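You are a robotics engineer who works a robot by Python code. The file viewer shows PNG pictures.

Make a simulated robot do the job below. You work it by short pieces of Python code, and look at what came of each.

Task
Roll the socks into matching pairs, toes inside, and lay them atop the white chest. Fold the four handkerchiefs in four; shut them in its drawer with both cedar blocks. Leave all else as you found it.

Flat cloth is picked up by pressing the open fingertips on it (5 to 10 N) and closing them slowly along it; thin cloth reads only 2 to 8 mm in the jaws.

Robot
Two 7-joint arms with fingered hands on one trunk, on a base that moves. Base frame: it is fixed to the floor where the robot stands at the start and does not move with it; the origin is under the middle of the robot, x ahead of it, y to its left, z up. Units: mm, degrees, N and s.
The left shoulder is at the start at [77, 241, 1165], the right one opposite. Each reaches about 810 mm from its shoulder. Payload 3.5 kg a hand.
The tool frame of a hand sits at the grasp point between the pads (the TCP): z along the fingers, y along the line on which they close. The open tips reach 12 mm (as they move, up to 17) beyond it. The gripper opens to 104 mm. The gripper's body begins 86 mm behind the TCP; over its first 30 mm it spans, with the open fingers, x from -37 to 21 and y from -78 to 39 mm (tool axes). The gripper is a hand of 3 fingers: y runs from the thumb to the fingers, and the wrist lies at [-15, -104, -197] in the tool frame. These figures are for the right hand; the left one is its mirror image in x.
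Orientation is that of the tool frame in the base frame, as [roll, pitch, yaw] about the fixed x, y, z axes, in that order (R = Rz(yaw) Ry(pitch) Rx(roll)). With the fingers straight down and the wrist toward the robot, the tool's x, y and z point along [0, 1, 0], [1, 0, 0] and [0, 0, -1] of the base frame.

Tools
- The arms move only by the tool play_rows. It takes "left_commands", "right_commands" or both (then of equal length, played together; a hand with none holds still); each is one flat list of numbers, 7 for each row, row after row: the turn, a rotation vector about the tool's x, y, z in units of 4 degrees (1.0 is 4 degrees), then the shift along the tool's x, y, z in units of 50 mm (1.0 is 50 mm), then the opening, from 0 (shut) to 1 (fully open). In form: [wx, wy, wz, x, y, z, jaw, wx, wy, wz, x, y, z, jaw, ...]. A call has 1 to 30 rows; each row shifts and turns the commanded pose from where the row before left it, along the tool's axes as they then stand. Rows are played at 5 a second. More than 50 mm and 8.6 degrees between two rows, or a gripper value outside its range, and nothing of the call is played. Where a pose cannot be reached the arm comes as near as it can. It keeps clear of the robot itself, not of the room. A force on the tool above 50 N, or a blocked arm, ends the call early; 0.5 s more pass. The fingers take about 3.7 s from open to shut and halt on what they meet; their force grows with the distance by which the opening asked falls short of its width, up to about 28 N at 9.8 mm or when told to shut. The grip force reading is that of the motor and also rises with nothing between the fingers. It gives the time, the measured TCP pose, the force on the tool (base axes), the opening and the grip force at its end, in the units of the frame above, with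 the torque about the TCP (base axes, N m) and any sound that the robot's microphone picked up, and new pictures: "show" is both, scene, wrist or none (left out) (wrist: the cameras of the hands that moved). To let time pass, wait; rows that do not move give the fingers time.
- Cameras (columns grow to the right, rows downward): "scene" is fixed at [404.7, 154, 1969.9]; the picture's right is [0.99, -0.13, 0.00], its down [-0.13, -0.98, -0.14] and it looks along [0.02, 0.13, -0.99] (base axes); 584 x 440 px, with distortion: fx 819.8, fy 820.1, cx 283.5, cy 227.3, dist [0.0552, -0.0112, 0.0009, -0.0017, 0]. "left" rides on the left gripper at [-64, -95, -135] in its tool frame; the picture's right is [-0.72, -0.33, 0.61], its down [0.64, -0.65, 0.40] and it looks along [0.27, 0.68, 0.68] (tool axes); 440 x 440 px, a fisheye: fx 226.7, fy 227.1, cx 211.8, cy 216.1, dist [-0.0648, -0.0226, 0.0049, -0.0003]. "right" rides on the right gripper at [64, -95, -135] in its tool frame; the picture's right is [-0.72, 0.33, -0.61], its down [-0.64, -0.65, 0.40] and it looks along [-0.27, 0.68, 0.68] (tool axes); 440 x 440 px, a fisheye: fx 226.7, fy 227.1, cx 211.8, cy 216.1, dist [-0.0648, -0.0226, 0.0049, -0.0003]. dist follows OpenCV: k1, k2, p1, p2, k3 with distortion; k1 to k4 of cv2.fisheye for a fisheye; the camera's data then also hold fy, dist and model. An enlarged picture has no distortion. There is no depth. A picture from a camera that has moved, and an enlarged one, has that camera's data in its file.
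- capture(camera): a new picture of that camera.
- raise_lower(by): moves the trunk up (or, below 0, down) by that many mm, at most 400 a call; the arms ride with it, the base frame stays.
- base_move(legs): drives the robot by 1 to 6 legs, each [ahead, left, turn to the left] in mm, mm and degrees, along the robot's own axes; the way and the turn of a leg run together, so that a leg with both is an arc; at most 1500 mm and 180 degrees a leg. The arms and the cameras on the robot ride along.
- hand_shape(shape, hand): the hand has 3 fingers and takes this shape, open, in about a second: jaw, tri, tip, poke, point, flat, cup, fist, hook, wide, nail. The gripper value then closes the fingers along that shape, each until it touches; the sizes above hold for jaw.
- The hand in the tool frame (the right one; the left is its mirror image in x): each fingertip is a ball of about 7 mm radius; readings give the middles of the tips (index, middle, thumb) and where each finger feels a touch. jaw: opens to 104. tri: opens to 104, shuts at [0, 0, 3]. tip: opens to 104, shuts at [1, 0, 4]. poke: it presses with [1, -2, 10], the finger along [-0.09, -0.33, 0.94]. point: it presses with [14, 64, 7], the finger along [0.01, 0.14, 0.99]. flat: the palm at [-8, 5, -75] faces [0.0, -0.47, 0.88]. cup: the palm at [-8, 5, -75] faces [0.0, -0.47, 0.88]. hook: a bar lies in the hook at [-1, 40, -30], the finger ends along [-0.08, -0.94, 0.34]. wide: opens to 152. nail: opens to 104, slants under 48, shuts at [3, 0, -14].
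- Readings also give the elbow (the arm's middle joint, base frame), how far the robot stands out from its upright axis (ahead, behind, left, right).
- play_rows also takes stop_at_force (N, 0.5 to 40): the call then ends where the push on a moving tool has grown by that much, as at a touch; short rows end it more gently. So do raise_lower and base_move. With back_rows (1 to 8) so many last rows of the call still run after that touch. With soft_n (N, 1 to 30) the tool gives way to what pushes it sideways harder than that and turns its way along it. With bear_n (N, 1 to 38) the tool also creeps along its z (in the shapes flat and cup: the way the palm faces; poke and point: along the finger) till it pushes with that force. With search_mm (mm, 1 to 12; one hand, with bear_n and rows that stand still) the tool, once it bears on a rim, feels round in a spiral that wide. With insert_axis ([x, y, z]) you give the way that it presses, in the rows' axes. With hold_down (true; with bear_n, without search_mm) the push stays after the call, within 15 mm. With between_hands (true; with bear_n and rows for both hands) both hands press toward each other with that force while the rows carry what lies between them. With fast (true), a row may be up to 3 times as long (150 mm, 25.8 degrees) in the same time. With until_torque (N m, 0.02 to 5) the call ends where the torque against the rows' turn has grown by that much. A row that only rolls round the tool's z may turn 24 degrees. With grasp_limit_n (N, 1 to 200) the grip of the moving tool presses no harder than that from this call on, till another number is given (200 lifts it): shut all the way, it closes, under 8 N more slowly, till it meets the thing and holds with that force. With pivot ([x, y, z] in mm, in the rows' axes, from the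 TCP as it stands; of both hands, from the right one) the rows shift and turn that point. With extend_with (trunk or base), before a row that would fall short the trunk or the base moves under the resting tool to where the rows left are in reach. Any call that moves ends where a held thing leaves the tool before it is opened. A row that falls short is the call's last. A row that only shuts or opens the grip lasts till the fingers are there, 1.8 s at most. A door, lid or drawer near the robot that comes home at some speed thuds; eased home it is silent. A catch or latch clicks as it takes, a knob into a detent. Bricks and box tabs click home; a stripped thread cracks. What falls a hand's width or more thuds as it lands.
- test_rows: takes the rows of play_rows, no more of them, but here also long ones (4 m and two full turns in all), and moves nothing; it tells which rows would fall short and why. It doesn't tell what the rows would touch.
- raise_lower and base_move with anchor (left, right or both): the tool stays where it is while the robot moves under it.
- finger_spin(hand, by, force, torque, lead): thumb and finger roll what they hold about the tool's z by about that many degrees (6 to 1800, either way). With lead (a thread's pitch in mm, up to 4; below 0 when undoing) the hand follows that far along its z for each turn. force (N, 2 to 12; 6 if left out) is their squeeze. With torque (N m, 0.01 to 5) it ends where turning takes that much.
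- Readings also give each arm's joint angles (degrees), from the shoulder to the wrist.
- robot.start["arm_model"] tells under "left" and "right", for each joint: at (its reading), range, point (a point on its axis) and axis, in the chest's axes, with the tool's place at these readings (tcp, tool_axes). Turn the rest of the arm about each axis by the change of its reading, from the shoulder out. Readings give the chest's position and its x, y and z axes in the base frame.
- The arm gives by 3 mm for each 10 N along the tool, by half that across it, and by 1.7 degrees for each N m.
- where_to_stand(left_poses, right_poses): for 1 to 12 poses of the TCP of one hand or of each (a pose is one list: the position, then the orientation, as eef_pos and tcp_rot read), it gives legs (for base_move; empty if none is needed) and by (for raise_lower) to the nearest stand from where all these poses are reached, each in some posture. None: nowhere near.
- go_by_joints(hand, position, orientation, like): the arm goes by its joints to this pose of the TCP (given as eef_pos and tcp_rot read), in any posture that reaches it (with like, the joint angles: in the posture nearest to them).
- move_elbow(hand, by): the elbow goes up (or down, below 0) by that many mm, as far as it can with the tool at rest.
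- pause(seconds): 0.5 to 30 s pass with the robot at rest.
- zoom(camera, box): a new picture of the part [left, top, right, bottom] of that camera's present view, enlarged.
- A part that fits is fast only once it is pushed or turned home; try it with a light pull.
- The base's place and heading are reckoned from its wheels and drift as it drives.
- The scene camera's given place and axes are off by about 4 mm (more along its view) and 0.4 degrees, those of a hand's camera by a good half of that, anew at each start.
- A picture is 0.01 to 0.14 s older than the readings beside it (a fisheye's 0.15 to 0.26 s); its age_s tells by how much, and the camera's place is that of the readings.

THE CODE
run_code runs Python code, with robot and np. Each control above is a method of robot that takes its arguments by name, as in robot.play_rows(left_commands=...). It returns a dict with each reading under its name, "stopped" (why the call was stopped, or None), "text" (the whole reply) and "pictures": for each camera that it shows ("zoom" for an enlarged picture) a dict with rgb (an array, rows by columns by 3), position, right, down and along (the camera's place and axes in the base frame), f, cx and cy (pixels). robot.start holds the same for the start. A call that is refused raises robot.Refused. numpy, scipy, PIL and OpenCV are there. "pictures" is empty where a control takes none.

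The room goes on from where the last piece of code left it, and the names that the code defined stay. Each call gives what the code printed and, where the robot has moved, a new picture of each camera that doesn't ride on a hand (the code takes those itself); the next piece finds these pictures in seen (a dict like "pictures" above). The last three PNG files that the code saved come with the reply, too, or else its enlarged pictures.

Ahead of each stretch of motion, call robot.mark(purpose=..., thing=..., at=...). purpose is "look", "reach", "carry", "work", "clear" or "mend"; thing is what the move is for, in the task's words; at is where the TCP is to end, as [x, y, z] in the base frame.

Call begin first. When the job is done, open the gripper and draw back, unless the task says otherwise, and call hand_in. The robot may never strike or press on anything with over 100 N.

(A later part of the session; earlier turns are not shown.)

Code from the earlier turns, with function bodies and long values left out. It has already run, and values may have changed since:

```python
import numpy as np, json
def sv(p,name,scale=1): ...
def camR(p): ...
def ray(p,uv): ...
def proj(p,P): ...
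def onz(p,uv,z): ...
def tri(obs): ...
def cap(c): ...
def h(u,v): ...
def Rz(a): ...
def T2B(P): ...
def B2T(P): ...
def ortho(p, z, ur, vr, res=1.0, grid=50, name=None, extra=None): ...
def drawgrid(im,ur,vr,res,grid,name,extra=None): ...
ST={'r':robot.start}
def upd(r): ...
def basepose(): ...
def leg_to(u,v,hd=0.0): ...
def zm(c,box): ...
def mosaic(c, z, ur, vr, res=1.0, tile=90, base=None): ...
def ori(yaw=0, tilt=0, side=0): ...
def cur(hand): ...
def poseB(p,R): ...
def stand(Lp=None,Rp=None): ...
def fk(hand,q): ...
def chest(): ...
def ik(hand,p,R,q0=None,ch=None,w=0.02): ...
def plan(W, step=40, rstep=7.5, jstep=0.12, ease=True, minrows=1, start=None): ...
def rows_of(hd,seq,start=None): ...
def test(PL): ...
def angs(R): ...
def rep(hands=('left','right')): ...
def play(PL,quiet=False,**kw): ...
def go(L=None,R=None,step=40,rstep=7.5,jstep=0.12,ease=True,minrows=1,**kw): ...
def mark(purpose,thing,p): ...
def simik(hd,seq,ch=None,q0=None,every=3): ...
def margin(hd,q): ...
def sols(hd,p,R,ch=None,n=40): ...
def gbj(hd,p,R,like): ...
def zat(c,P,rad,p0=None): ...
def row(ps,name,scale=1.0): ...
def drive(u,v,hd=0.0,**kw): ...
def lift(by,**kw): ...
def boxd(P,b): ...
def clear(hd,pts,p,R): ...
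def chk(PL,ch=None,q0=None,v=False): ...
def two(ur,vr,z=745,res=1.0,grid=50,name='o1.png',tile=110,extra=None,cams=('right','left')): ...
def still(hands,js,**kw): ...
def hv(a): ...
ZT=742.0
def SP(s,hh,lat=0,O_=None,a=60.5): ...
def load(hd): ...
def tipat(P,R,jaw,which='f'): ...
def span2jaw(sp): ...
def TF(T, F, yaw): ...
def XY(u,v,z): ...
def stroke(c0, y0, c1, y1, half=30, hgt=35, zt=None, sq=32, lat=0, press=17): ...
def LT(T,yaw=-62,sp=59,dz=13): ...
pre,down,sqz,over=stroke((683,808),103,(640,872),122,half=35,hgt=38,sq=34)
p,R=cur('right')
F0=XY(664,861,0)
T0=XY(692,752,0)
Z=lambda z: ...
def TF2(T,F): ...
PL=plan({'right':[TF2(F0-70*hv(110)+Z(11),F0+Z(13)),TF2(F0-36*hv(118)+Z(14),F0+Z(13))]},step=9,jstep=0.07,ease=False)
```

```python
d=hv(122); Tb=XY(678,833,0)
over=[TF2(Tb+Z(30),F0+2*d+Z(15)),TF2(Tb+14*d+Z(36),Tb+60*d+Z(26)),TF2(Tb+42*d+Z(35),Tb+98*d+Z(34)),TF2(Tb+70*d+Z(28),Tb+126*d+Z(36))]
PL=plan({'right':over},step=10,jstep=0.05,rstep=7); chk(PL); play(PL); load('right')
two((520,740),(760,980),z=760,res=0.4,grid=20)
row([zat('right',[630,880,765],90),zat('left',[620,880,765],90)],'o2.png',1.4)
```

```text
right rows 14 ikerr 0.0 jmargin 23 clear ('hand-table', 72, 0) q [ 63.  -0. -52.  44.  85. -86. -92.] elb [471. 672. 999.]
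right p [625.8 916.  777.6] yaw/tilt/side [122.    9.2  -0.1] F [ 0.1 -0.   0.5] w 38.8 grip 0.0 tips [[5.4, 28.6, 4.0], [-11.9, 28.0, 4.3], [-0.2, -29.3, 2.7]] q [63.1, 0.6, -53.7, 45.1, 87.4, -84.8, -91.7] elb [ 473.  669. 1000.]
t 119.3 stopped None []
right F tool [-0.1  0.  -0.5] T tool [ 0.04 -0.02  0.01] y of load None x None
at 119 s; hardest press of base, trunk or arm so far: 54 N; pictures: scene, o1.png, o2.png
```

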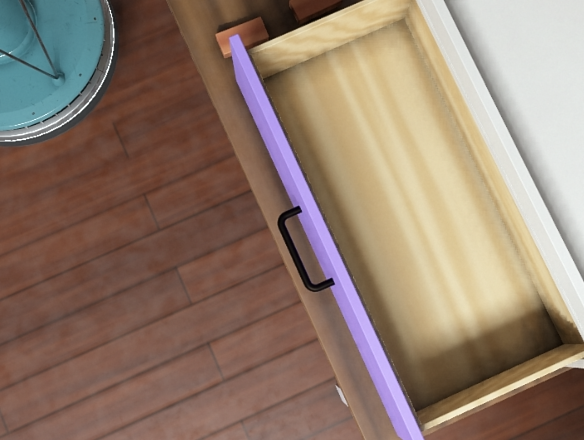

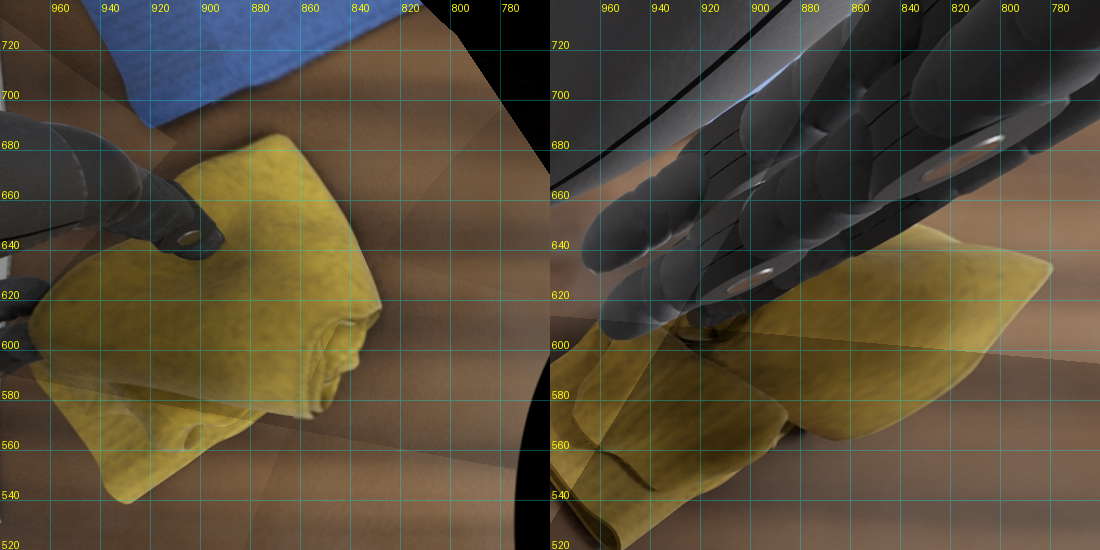

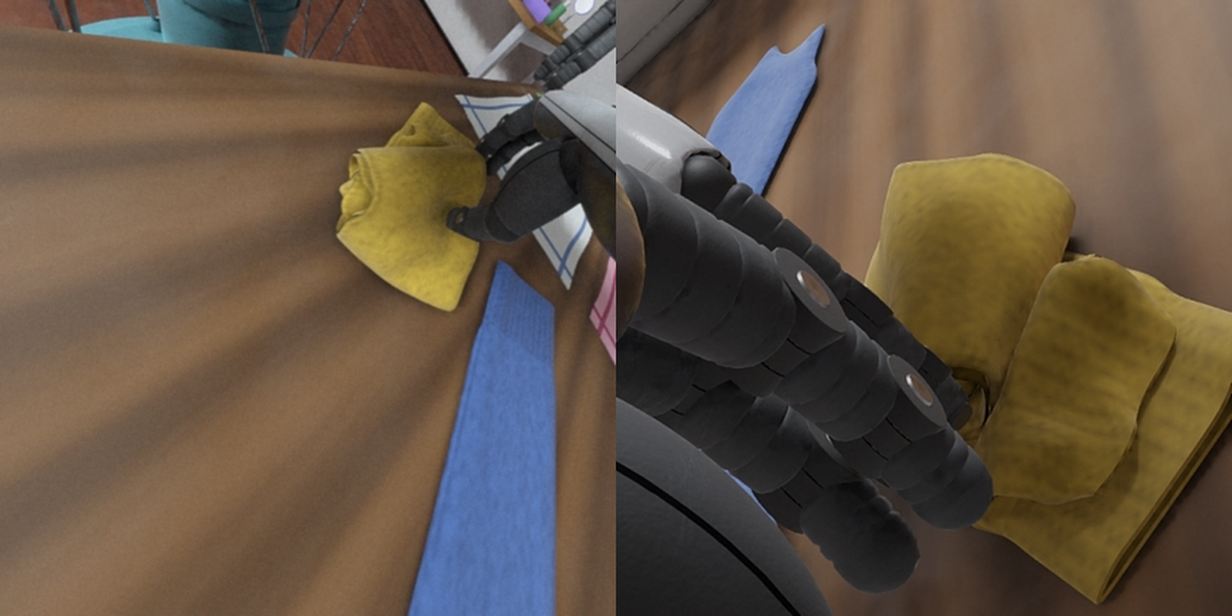

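```python
p,R=cur('right')
mark('reach','yellow socks',XY(605,870,815))
PL=plan({'right':[(p+[0,0,25],None,None),(XY(607,872,818),ori(118,3),0.8)],'left':[(XY(535,1062,845),None,None),(XY(510,1060,850),ori(-62,8),None)]},step=18); chk(PL); play(PL)
two((500,720),(780,1000),z=760,res=0.4,grid=20)
row([zat('right',[610,890,765],90),zat('left',[610,890,765],90)],'o2.png',1.4)
```

```text
right rows 6 ikerr 0.0 jmargin 25 clear ('hand-table', 95, 0) q [ 60.  14. -54.  74.  84. -86. -72.] elb [460. 599. 988.]
left rows 6 ikerr 0.0 jmargin 11 clear ('hand-table', 148, 0) q [ 15.  57. -24. 133.  66. -58. -16.] elb [ 261. 1374.  993.]
right p [606.7 871.4 818. ] yaw/tilt/side [117.7   3.    0.1] F [0.3 0.6 0.4] w 84.3 grip 0.0 tips [[6.9, 47.9, 3.6], [-10.9, 48.4, 3.4], [0.2, -49.6, 2.5]] q [60.2, 14.3, -54.8, 74.1, 85.2, -85.6, -71.7] elb [460. 596. 989.]
left p [ 510.3 1060.4  849.7] yaw/tilt/side [-61.9   8.    0.2] F [-0.  -0.1 -0.1] w 42.3 grip 0.0 tips [[-6.0, 29.0, 4.8], [10.4, 28.3, 3.3], [0.2, -30.3, 3.6]] q [15.1, 56.5, -24.0, 133.3, 65.7, -57.7, -15.7] elb [ 261. 1373.  992.]
t 121.0 stopped None []
at 121 s; hardest press of base, trunk or arm so far: 54 N; pictures: scene, o1.png, o2.png
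```

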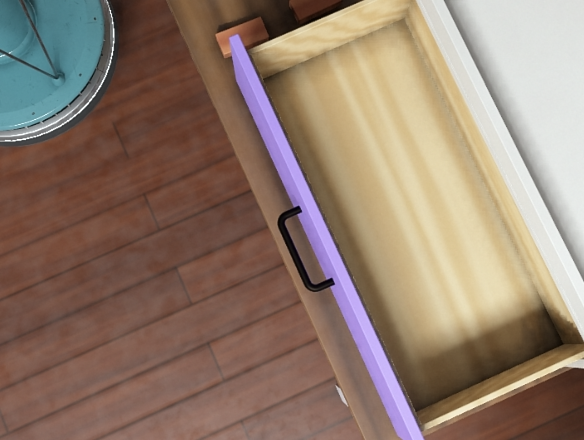

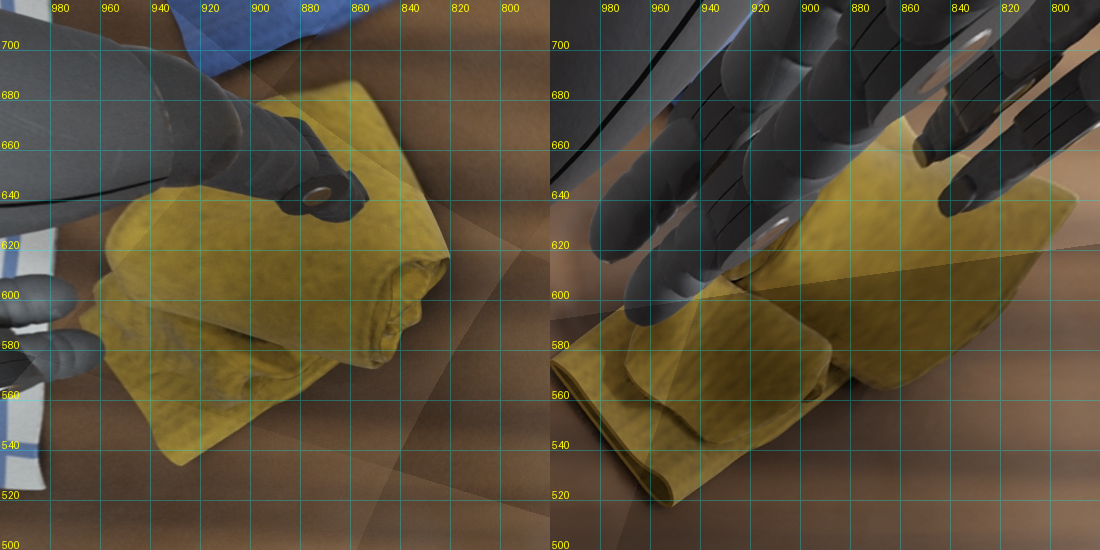

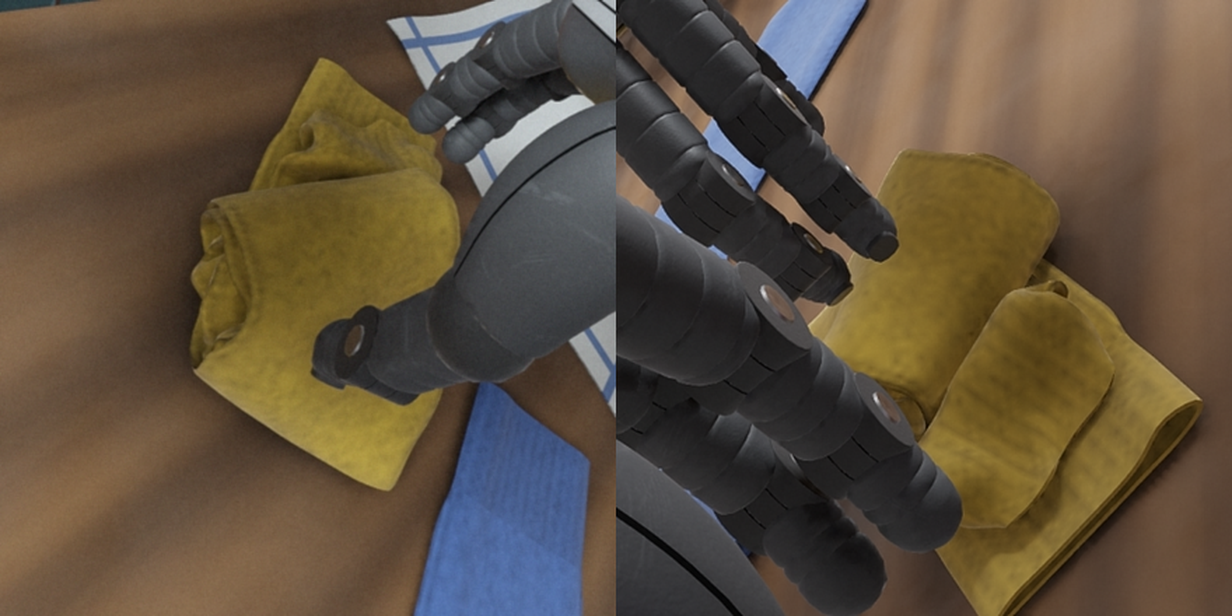

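```python
F0=XY(587,904,0); d=hv(123); T0=F0-104*d
mark('work','yellow socks',XY(545,965,775))
PL=plan({'right':[TF2(T0+Z(52),F0+Z(56)),TF2(T0+Z(9),F0+Z(15))]},step=15,jstep=0.06); chk(PL); play(PL); load('right')
PL=plan({'right':[TF2(F0-70*d+Z(11),F0+Z(14)),TF2(F0-40*d+Z(14),F0+Z(14))]},step=9,jstep=0.07,ease=False); play(PL); load('right')
row([zat('right',[610,890,770],90),zat('left',[600,890,770],90)],'o2.png',1.4)
```

```text
right rows 6 ikerr 0.0 jmargin 27 clear ('hand-table', 66, 5) q [ 59.  10. -56.  58.  86. -85. -89.] elb [460. 618. 983.]
right p [615.5 861.9 759.1] yaw/tilt/side [123.4   4.3   0. ] F [0.5 0.7 3.3] w 91.0 grip 0.0 tips [[5.9, 52.4, 3.5], [-11.1, 52.4, 3.9], [-0.9, -53.2, 3.9]] q [59.4, 9.7, -55.9, 57.3, 85.6, -85.5, -89.5] elb [460. 621. 984.]
t 122.6 stopped None []
right F tool [-0.8  0.5 -3.3] T tool [-0.09  0.02 -0.02] y of load 28.5 x 4.8
right p [598.2 887.  759.9] yaw/tilt/side [123.    1.4  -0.4] F [0.3 1.4 5.4] w 30.8 grip 22.6 tips [[5.8, 18.3, 2.3], [-10.5, 22.6, 3.0], [-0.1, -17.8, 1.2]] q [57.7, 9.1, -58.0, 64.7, 81.5, -83.0, -81.8] elb [455. 625. 976.]
t 124.9 stopped None []
right F tool [-1.   1.1 -5.4] T tool [-0.06 -0.02 -0.04] y of load 10.4 x -3.2
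at 125 s; hardest press of base, trunk or arm so far: 54 N; pictures: scene, o2.png
```

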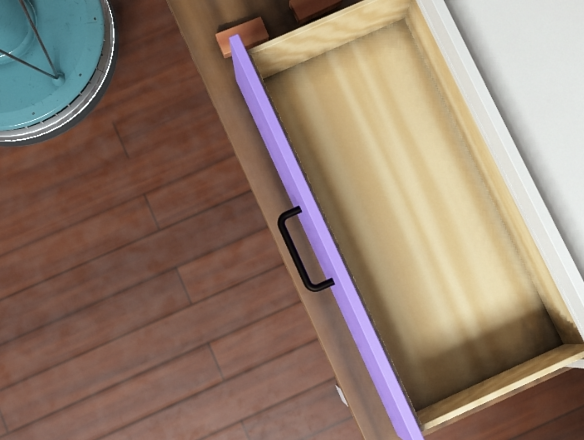

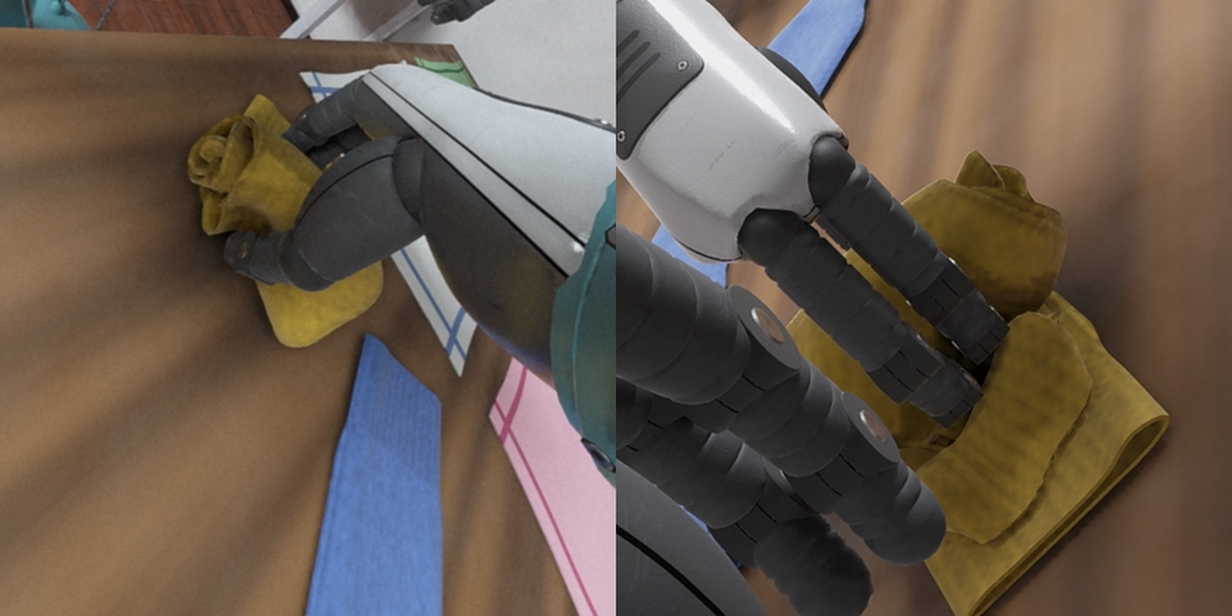

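```python
Tb=F0-35*d
over=[TF2(Tb+Z(33),F0+2*d+Z(17)),TF2(Tb+14*d+Z(42),Tb+60*d+Z(33)),TF2(Tb+42*d+Z(40),Tb+98*d+Z(40)),TF2(Tb+72*d+Z(30),Tb+128*d+Z(38))]
PL=plan({'right':over,'left':[(XY(500,1070,852),None,None),(XY(495,1085,855),None,None),(XY(492,1100,858),None,None),(XY(490,1115,860),None,None)]},step=10,jstep=0.05,rstep=7); chk(PL); play(PL); load('right')
two((480,700),(810,1030),z=760,res=0.4,grid=20)
row([zat('right',[580,930,765],90),zat('left',[580,930,765],90)],'o2.png',1.4)
```

```text
right rows 14 ikerr 0.0 jmargin 27 clear ('hand-table', 72, 0) q [ 54.   4. -57.  69.  83. -81. -76.] elb [443. 653. 961.]
left rows 14 ikerr 0.0 jmargin 9 clear ('hand-table', 155, 0) q [ -1.  73. -11. 134.  80. -45. -24.] elb [ 227. 1415. 1067.]
right p [552.4 957.6 776.9] yaw/tilt/side [123.    8.8   0.3] F [-0.  -0.1  0.7] w 40.6 grip 0.1 tips [[6.2, 27.3, 4.2], [-11.8, 26.9, 3.7], [0.9, -29.5, 3.2]] q [54.9, 3.8, -58.4, 68.1, 83.5, -80.2, -75.7] elb [445. 653. 964.]
left p [ 490.2 1114.6  859.9] yaw/tilt/side [-62.    8.    0.2] F [-0.1 -0.1 -0.1] w 42.3 grip 0.0 tips [[-6.0, 29.0, 4.8], [10.4, 28.3, 3.3], [0.2, -30.3, 3.6]] q [-0.7, 73.2, -11.4, 134.4, 79.9, -44.4, -24.3] elb [ 228. 1416. 1069.]
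t 130.5 stopped None []
right F tool [ 0.1  0.  -0.7] T tool [ 0.08 -0.02 -0.  ] y of load None x None
at 131 s; hardest press of base, trunk or arm so far: 54 N; pictures: scene, o1.png, o2.png
```

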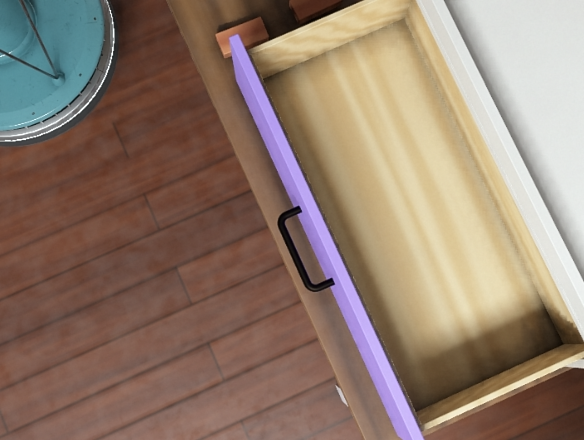

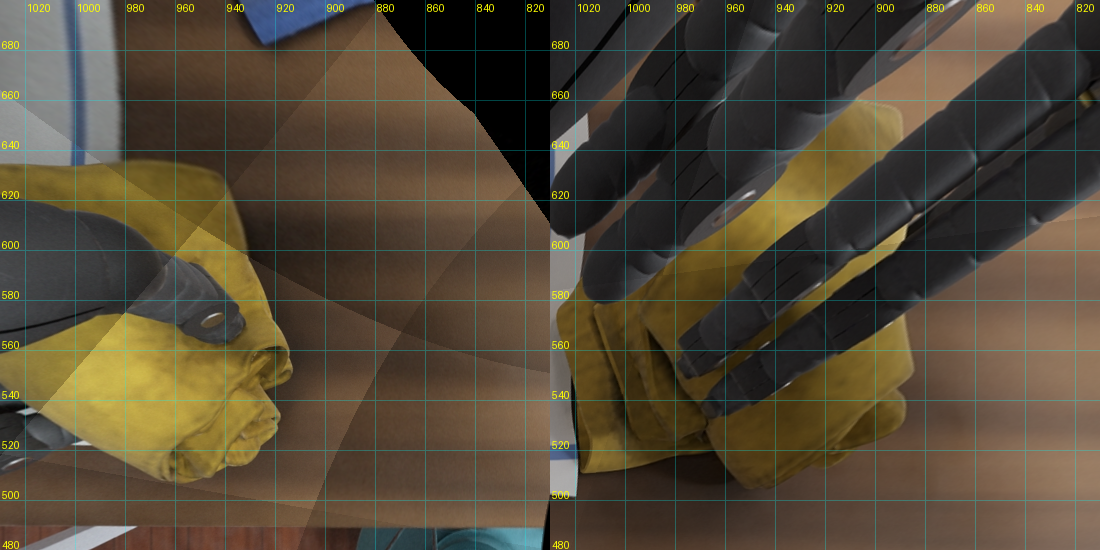

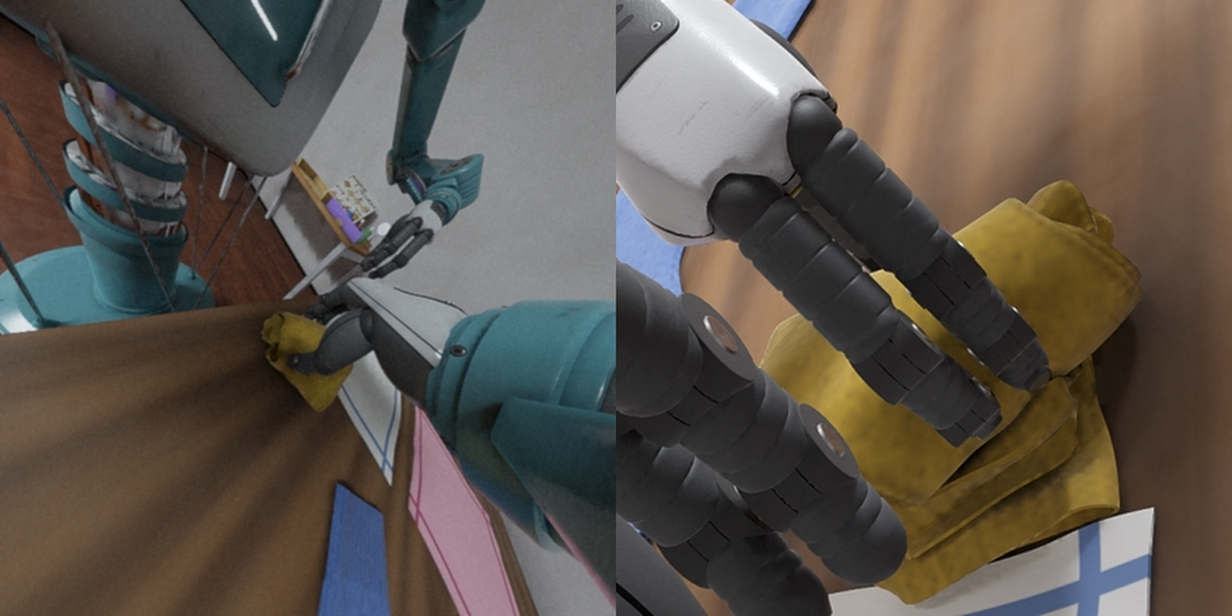

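```python
p,R=cur('right')
mark('look','yellow socks',XY(590,900,840))
PL=plan({'right':[(p+[0,0,30],None,None),(XY(600,890,845),ori(85,0),0.7)]},step=20); chk(PL); play(PL)
two((470,690),(840,1060),z=760,res=0.4,grid=20)
row([zat('right',[570,960,765],85),zat('left',[570,960,765],85)],'o2.png',1.4)
```

```text
right rows 8 ikerr 0.0 jmargin 27 clear ('hand-table', 96, 0) q [ 54.  19. -52.  97.  65. -76. -28.] elb [438. 573. 969.]
right p [600.2 889.9 845.5] yaw/tilt/side [84.9  0.1 -0.1] F [-0.2  0.5  0.5] w 74.9 grip 0.1 tips [[5.9, 44.6, 3.7], [-10.9, 42.5, 3.5], [-1.3, -43.4, 3.3]] q [54.4, 19.0, -52.7, 96.8, 65.3, -75.8, -27.9] elb [438. 571. 971.]
t 133.1 stopped None []
at 133 s; hardest press of base, trunk or arm so far: 54 N; pictures: scene, o1.png, o2.png
```

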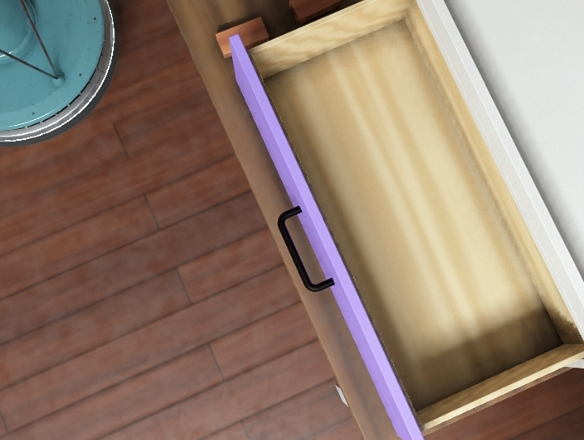

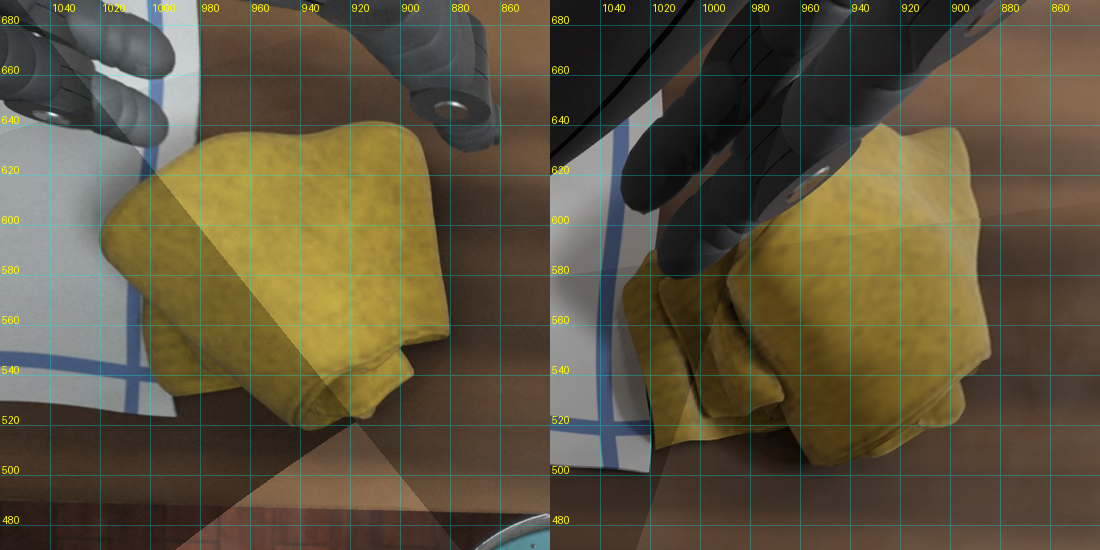

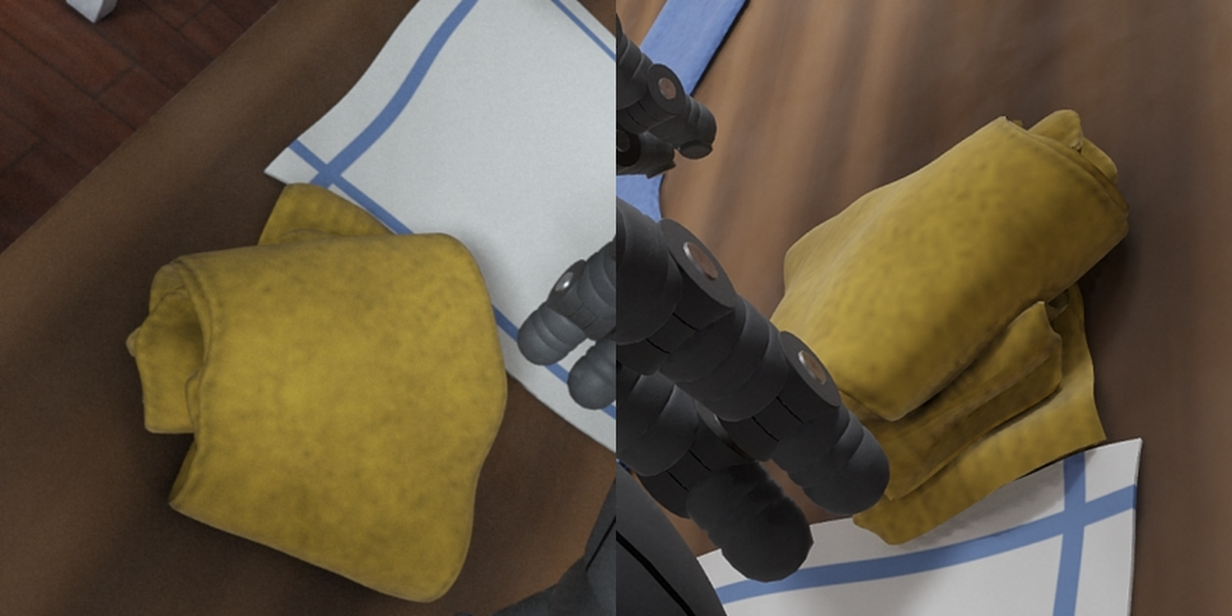

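```python
mark('reach','yellow socks',cur('left')[0])
r=upd(robot.hand_shape(shape='flat',hand='left')); rep(['left']); print([l for l in r['text'].split('\n') if 'left' in l])
p,R=cur('left')
row([zat('right',p+R@[0,20,-70],150),cap('left')],'o2.png',1.6)
```

```text
left p [ 490.2 1114.5  860. ] yaw/tilt/side [-62.    8.    0.2] F [ 0.4 -0.3  0.2] w 0.0 grip 0.1 tips [[-11.8, 93.6, -22.2], [10.8, 100.4, -12.8], [-45.8, 54.6, -46.9]] q [-0.6, 73.2, -11.4, 134.4, 79.8, -44.4, -24.2] elb [ 228. 1416. 1068.]
t 134.0 stopped None []
['left_eef_pos: [164.0, 1206.4, 860.0]', 'left_tcp_rot: [172.0, -0.2, 44.0]', 'left_force: [0.5, -0.2, 0.2]', 'left_wrist_torque: [0.07, 0.05, -0.02]', 'left_width: 0.0', 'left_finger_force: 0.1', 'left_shape: flat', 'left_fingertips: [[-11.8, 93.6, -22.2], [10.8, 100.4, -12.8], [-45.8, 54.6, -46.9]]', 'left_joint angles: [-0.6, 73.2, -11.4, 134.4, 79.8, -44.4, -24.2]', 'left_elbow: [-171.0, 1424.0, 1068.0]', 'trunk travel left (down, up): [-261.0, 493.0]']
at 134 s; hardest press of base, trunk or arm so far: 54 N; pictures: scene, o2.png
```

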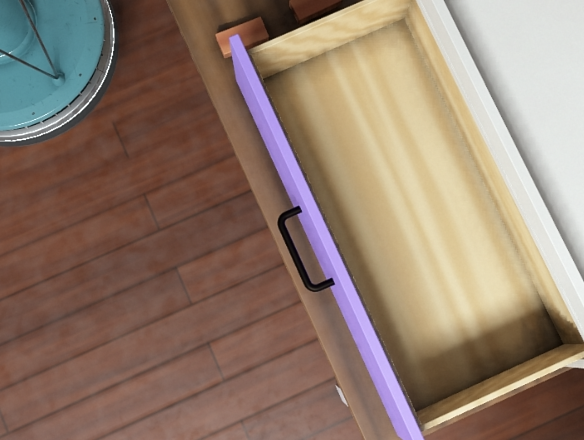

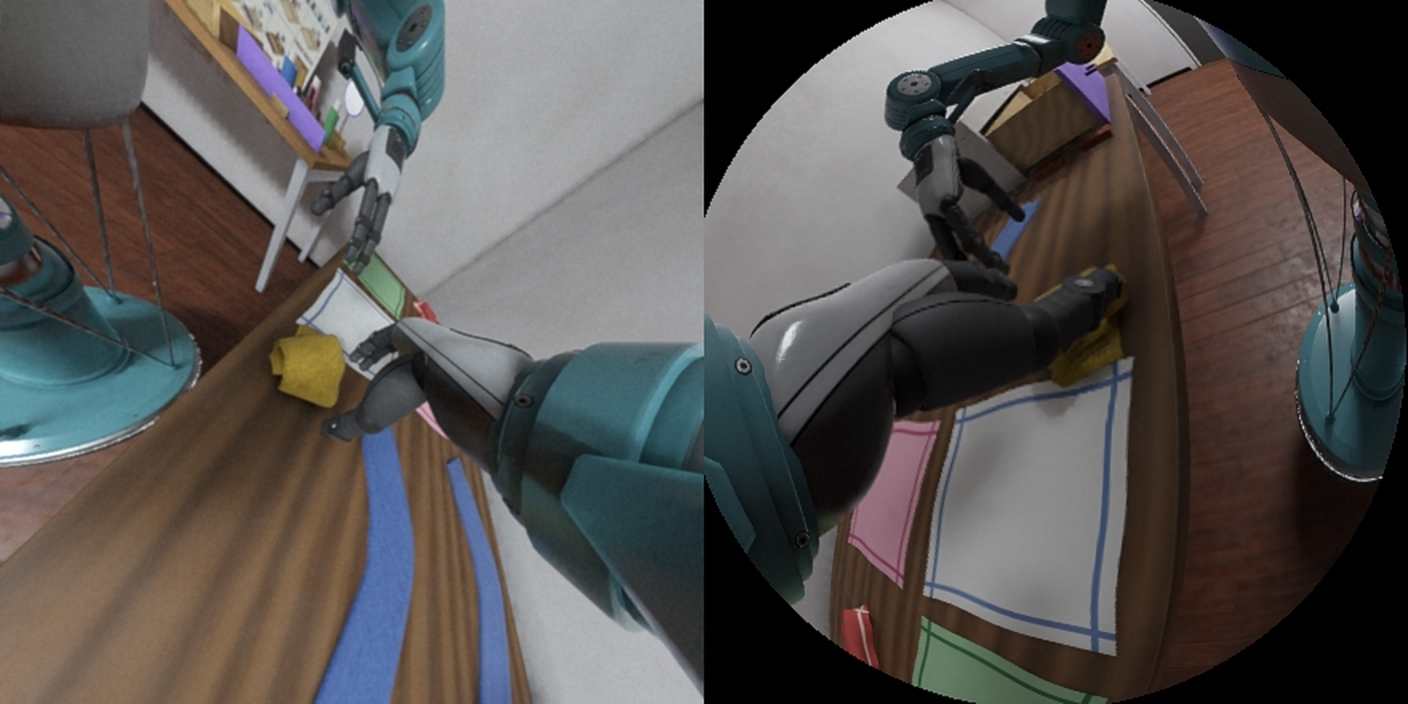

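```python
c=XY(574,950,0)
mark('mend','yellow socks',c+Z(22))
PL=plan({'right':[(c+Z(75),ori(115,0),1.0),(c+Z(22),ori(120,0),1.0)],'left':[(XY(485,1190,875),ori(-60,15),None),(XY(480,1220,880),ori(-60,18),None)]},step=20,jstep=0.07); chk(PL); play(PL); load('right')
still(['right'],list(np.linspace(1,0.25,9)[1:]),grasp_limit_n=8)
row([zat('right',c+Z(22),85),zat('left',c+Z(22),85)],'o2.png',1.4)
```

```text
right rows 8 ikerr 0.0 jmargin 26 clear ('hand-table', 74, 7) q [ 57.   3. -61.  67.  76. -79. -71.] elb [452. 660. 972.]
left rows 8 ikerr 0.0 jmargin 11 clear ('hand-table', 168, 0) q [-31.  56.  34. 121. 109. -61. -62.] elb [ 134. 1388. 1031.]
right p [573.8 949.7 763.5] yaw/tilt/side [120.1   0.3   0.2] F [0.1 0.5 0.9] w 96.6 grip 0.0 tips [[7.3, 59.2, 3.1], [-10.7, 58.1, 4.2], [-0.1, -58.6, 2.8]] q [57.3, 2.7, -61.2, 66.3, 76.9, -78.8, -71.1] elb [452. 659. 972.]
left p [ 479.9 1220.1  879.3] yaw/tilt/side [-60.3  17.9  -0.4] F [ 0.3 -0.1 -0.4] w 0.0 grip 0.1 tips [[-11.8, 96.5, -24.0], [10.3, 105.6, -18.8], [-40.3, 55.8, -47.0]] q [-34.3, 59.1, 34.3, 121.2, 111.5, -58.1, -63.0] elb [ 136. 1396. 1045.]
t 136.1 stopped None []
right F tool [-0.4  0.4 -0.9] T tool [ 0.11  0.04 -0.05] y of load None x None
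right p [574.  949.4 763.7] yaw/tilt/side [120.    0.2   0.2] F [-0.1  0.4  0.8] w 89.2 grip 7.9 tips [[6.4, 42.7, 6.0], [-10.5, 52.3, 5.0], [0.2, -40.0, 5.4]] q [57.3, 2.8, -61.3, 66.5, 76.9, -78.8, -71.0] elb [453. 659. 972.]
t 138.4 stopped None []
at 139 s; hardest press of base, trunk or arm so far: 54 N; pictures: scene, o2.png
```

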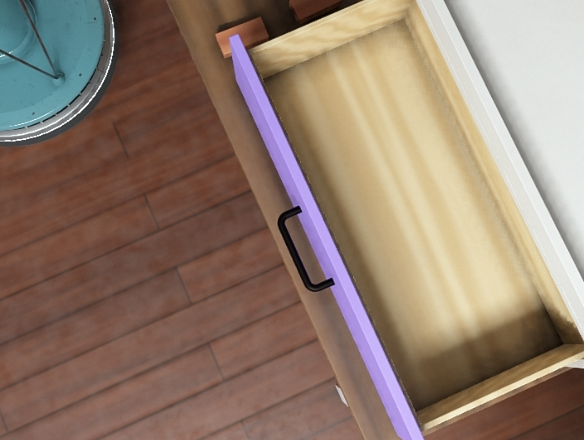

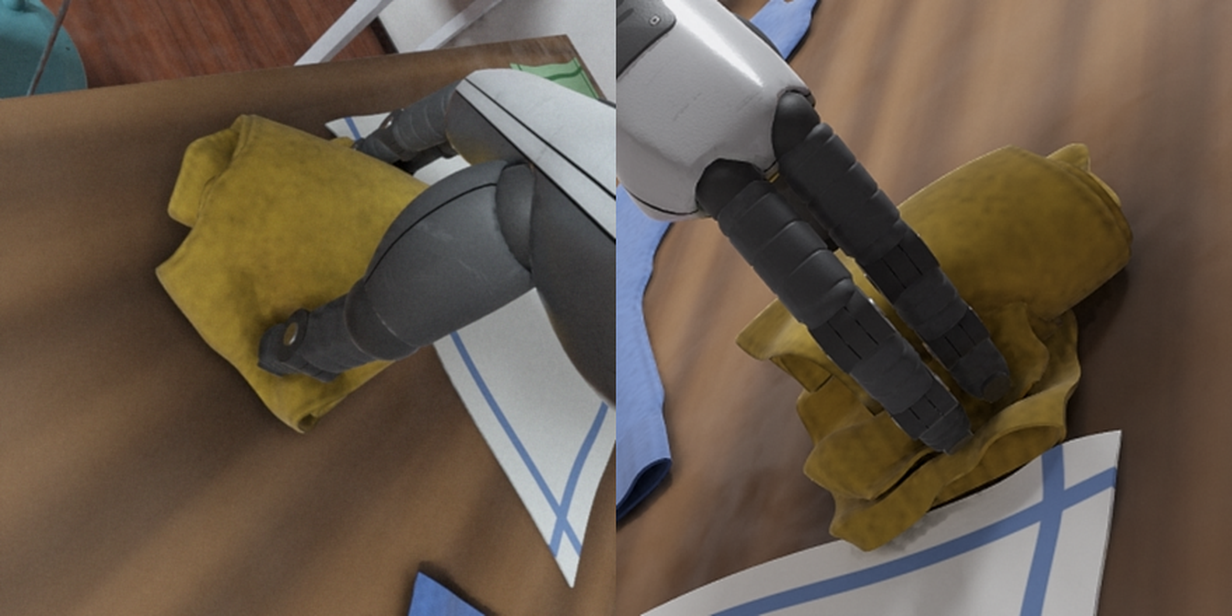

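```python
still(['right'],list(np.linspace(0.75,0.22,7)[1:])+[0.22],grasp_limit_n=200)
row([zat('right',c+Z(22),85),zat('left',c+Z(22),85)],'o2.png',1.4)
```

```text
right p [573.9 949.5 763.8] yaw/tilt/side [120.    0.2   0.2] F [-0.1  0.7  1. ] w 24.5 grip 0.1 tips [[7.0, 18.4, 4.7], [-10.9, 19.1, 4.4], [0.0, -20.7, 3.2]] q [57.3, 2.8, -61.3, 66.5, 76.9, -78.8, -71.0] elb [453. 659. 972.]
t 141.5 stopped None []
at 142 s; hardest press of base, trunk or arm so far: 54 N; pictures: scene, o2.png
```

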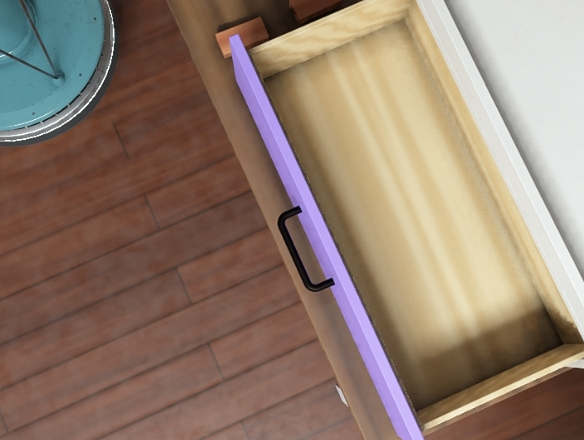

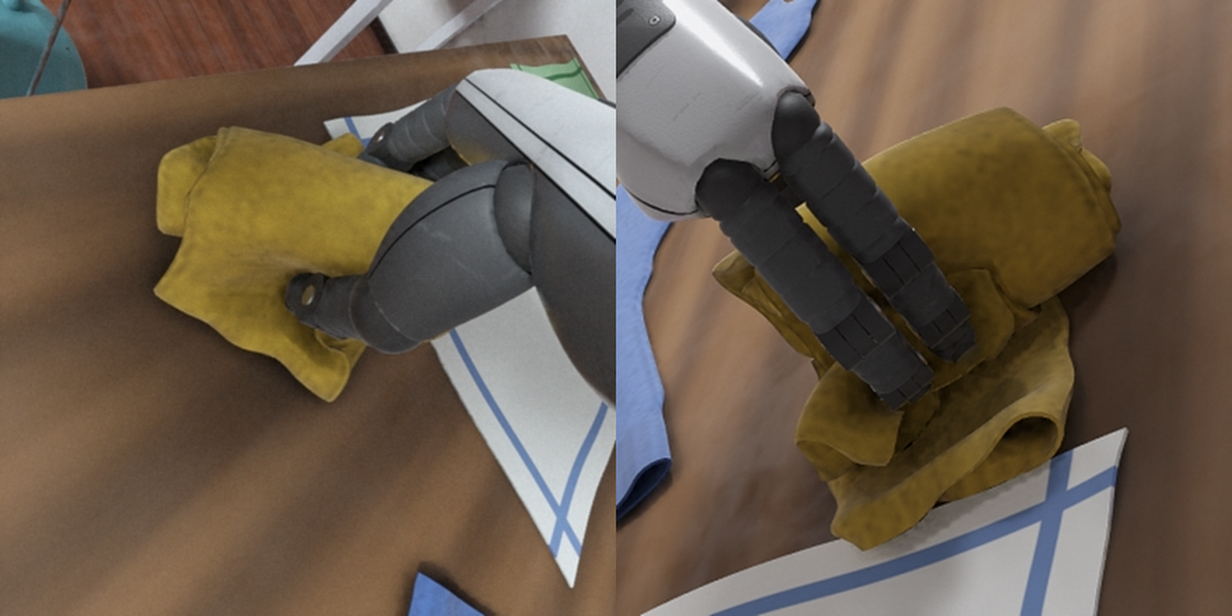

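```python
go(R=[(c+Z(22),None,0.1)],jstep=0.06)
mark('carry','yellow socks',XY(615,660,770))
PL=plan({'right':[(c+Z(45)+[4,-25,0],ori(116,0),None),(XY(595,820,825),ori(100,0),None),(XY(612,700,810),ori(85,0),None)]},step=30); chk(PL); play(PL)
row([zat('right',XY(600,700,790),100),zat('left',XY(600,700,790),100)],'o2.png',1.4)
```

```text
right p [574.  949.4 764. ] yaw/tilt/side [120.    0.2   0.2] F [0.3 0.4 1.7] w 12.2 grip 4.7 tips [[6.0, 14.8, 4.7], [-10.6, 14.1, 4.2], [-0.1, -16.9, 3.5]] q [57.3, 2.8, -61.3, 66.5, 76.9, -78.8, -70.9] elb [453. 659. 972.]
t 144.4 stopped stopped in row 3 (right hand): the held thing left the tool; the commanded pose is now the measured one []
right rows 11 ikerr 0.0 jmargin 29 clear ('fore2-front', 58, 10) q [ 45.  43. -42.  96.  83. -74. -53.] elb [375. 458. 987.]
right p [612.4 700.  810.3] yaw/tilt/side [84.8 -0.1  0.1] F [0.2 0.9 0.2] w 11.9 grip 0.0 tips [[5.9, 14.0, 4.8], [-10.6, 12.9, 4.8], [-0.7, -16.3, 3.1]] q [45.0, 42.3, -41.0, 95.7, 82.3, -74.9, -52.8] elb [374. 460. 985.]
t 147.1 stopped None []
at 147 s; hardest press of base, trunk or arm so far: 54 N; pictures: scene, o2.png
```

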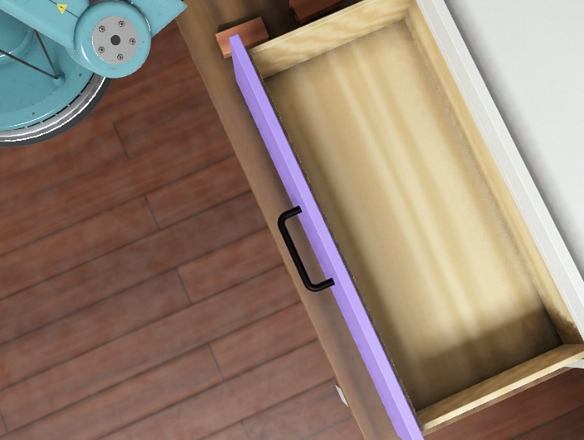

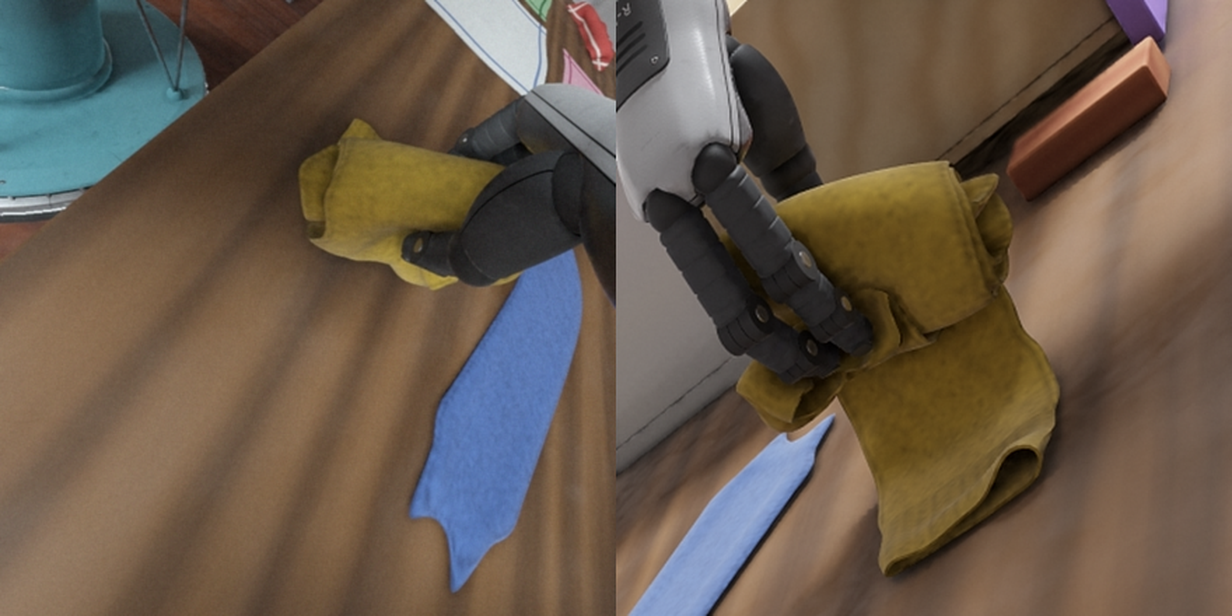

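```python
PL=plan({'right':[(XY(618,668,785),ori(82,0),None),(XY(620,650,765),ori(80,0),None)]},step=18); chk(PL); play(PL)
mark('clear','yellow socks',XY(640,600,860))
PL=plan({'right':[(XY(620,650,766),None,0.5),(XY(620,645,815),ori(75,-5),0.6),(XY(640,605,865),ori(60,-10),0.6)]},step=22,jstep=0.08); chk(PL); play(PL)
two((490,730),(560,800),z=760,res=0.4,grid=20)
row([zat('right',XY(600,680,765),100),zat('left',XY(600,680,765),100)],'o2.png',1.4)
```

```text
right rows 5 ikerr 0.0 jmargin 41 clear ('fore2-front', 29, 4) q [ 40.  45. -39.  88.  84. -70. -61.] elb [355. 449. 981.]
right p [619.9 650.2 765.2] yaw/tilt/side [80.1  0.3 -0.4] F [0.2 0.8 0.9] w 10.5 grip 0.1 tips [[6.3, 12.8, 3.7], [-11.6, 13.2, 3.2], [-1.5, -15.2, 3.4]] q [39.6, 44.8, -38.4, 88.0, 84.2, -69.5, -61.5] elb [353. 448. 980.]
t 148.7 stopped None []
right rows 12 ikerr 0.0 jmargin 35 clear ('fore2-front', 29, 0) q [ 50.  51. -37.  98.  76. -80. -30.] elb [ 368.  424. 1025.]
right p [640.  604.9 865.2] yaw/tilt/side [ 60.2 -10.3   0.4] F [-0.2  1.2 -0.2] w 60.2 grip 0.1 tips [[5.9, 38.2, 3.6], [-12.4, 37.8, 4.0], [0.6, -38.2, 3.2]] q [51.0, 51.5, -38.3, 97.6, 76.8, -79.7, -29.9] elb [ 370.  423. 1029.]
t 152.8 stopped None []
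at 153 s; hardest press of base, trunk or arm so far: 54 N; pictures: scene, o1.png, o2.png
```

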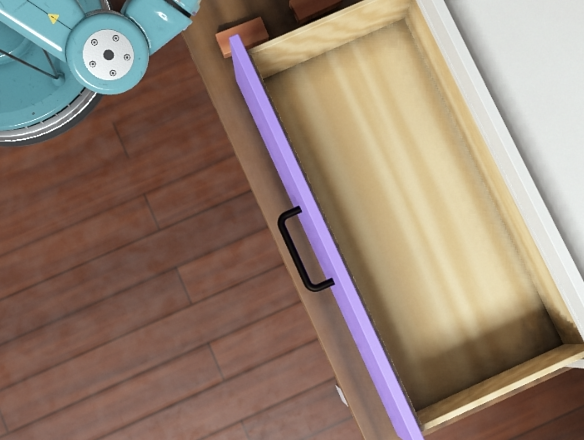

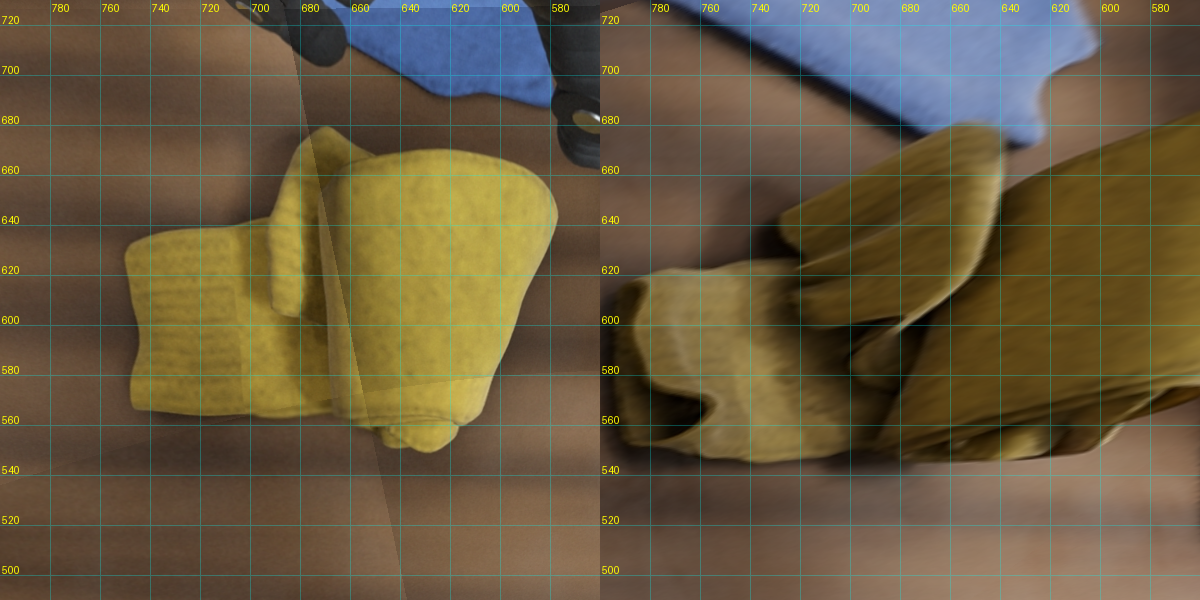

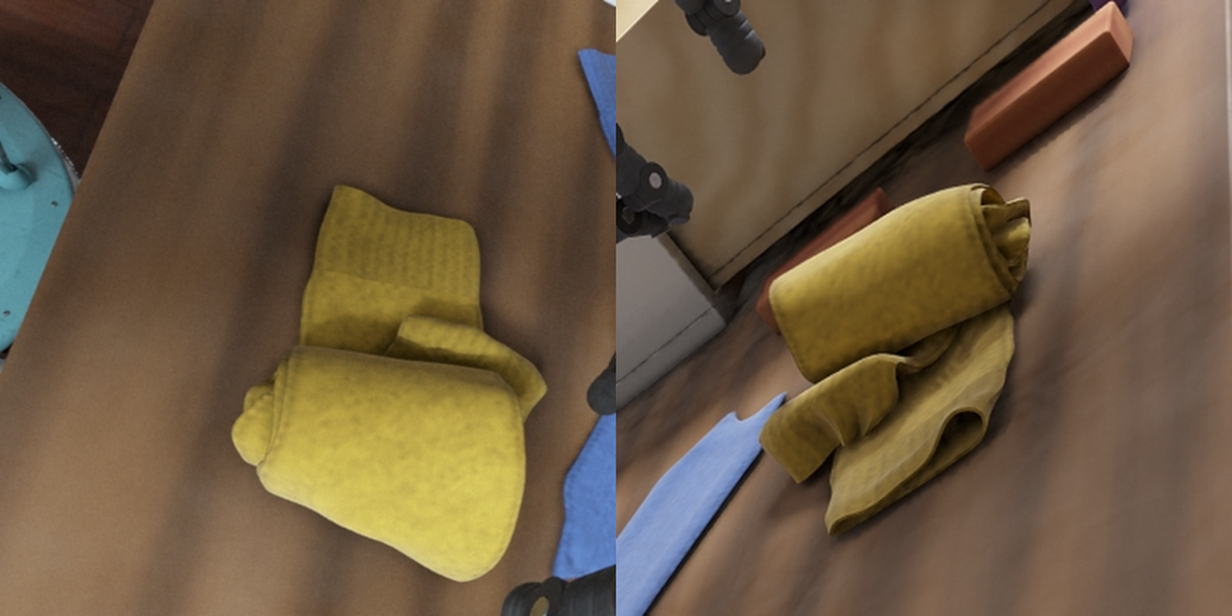

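```python
FV=np.array([0,0.882,0.471]); NV=np.array([0,-0.471,0.882])
def flatpose(P,yaw,f,x=0,tilt=28.1,side=0):
    R=ori(yaw,tilt,side); return (np.array(P)-R@(f*FV-59.5*NV+[x,0,0]),R,1.0)
cp,cR=chest()
c0=XY(612,630,0); d=hv(92)
for db in ([0,-100,0],[40,-100,0],[40,-140,0]):
  for yw in (-70,-85):
    db=np.array(db,float)
    st={'left':(cur('left')[0]+db,cur('left')[1],1)}
    PL=plan({'left':[flatpose(c0+Z(110)+60*d,yw,-35,-5,26),flatpose(c0+Z(65)+5*d,yw,-35,-5,26),flatpose(c0+Z(34),yw,-35,-5,26),flatpose(c0+Z(32)+215*d,yw,-35,-5,26)]},start=st)
    print(db,yw); chk(PL,ch=(cp+db,cR))
print(cur('left')[0],ST['r']['left_joint angles'])
```

```text
[   0. -100.    0.] -70
left rows 24 ikerr 0.0 jmargin 13 clear ('hand-table', 2, 19) q [ 28.  21. -38.  81.  84. -43. -68.] elb [ 330. 1119.  898.]
[   0. -100.    0.] -85
left rows 24 ikerr 0.0 jmargin 8 clear ('hand-table', 2, 19) q [ 34.  17. -36.  70.  90. -60. -83.] elb [ 360. 1099.  906.]
[  40. -100.    0.] -70
left rows 23 ikerr 0.0 jmargin 16 clear ('hand-table', 2, 19) q [ 24.  26. -42.  90.  81. -38. -62.] elb [ 346. 1145.  899.]
[  40. -100.    0.] -85
left rows 23 ikerr 0.0 jmargin 14 clear ('hand-table', 2, 19) q [ 27.  21. -38.  81.  89. -56. -78.] elb [ 368. 1121.  898.]
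[  40. -140.    0.] -70
left rows 22 ikerr 0.0 jmargin 17 clear ('hand-table', 2, 18) q [ 21.  30. -37.  91.  87. -41. -68.] elb [ 334. 1123.  904.]
[  40. -140.    0.] -85
left rows 22 ikerr 0.0 jmargin 18 clear ('hand-table', 2, 18) q [ 26.  25. -35.  81.  93. -59. -82.] elb [ 361. 1103.  903.]
[ 479.96 1219.96  879.2 ] [-34.3, 59.2, 34.2, 121.2, 111.4, -58.0, -62.9]
at 153 s; hardest press of base, trunk or arm so far: 54 N; pictures: none, as the robot has not moved
```

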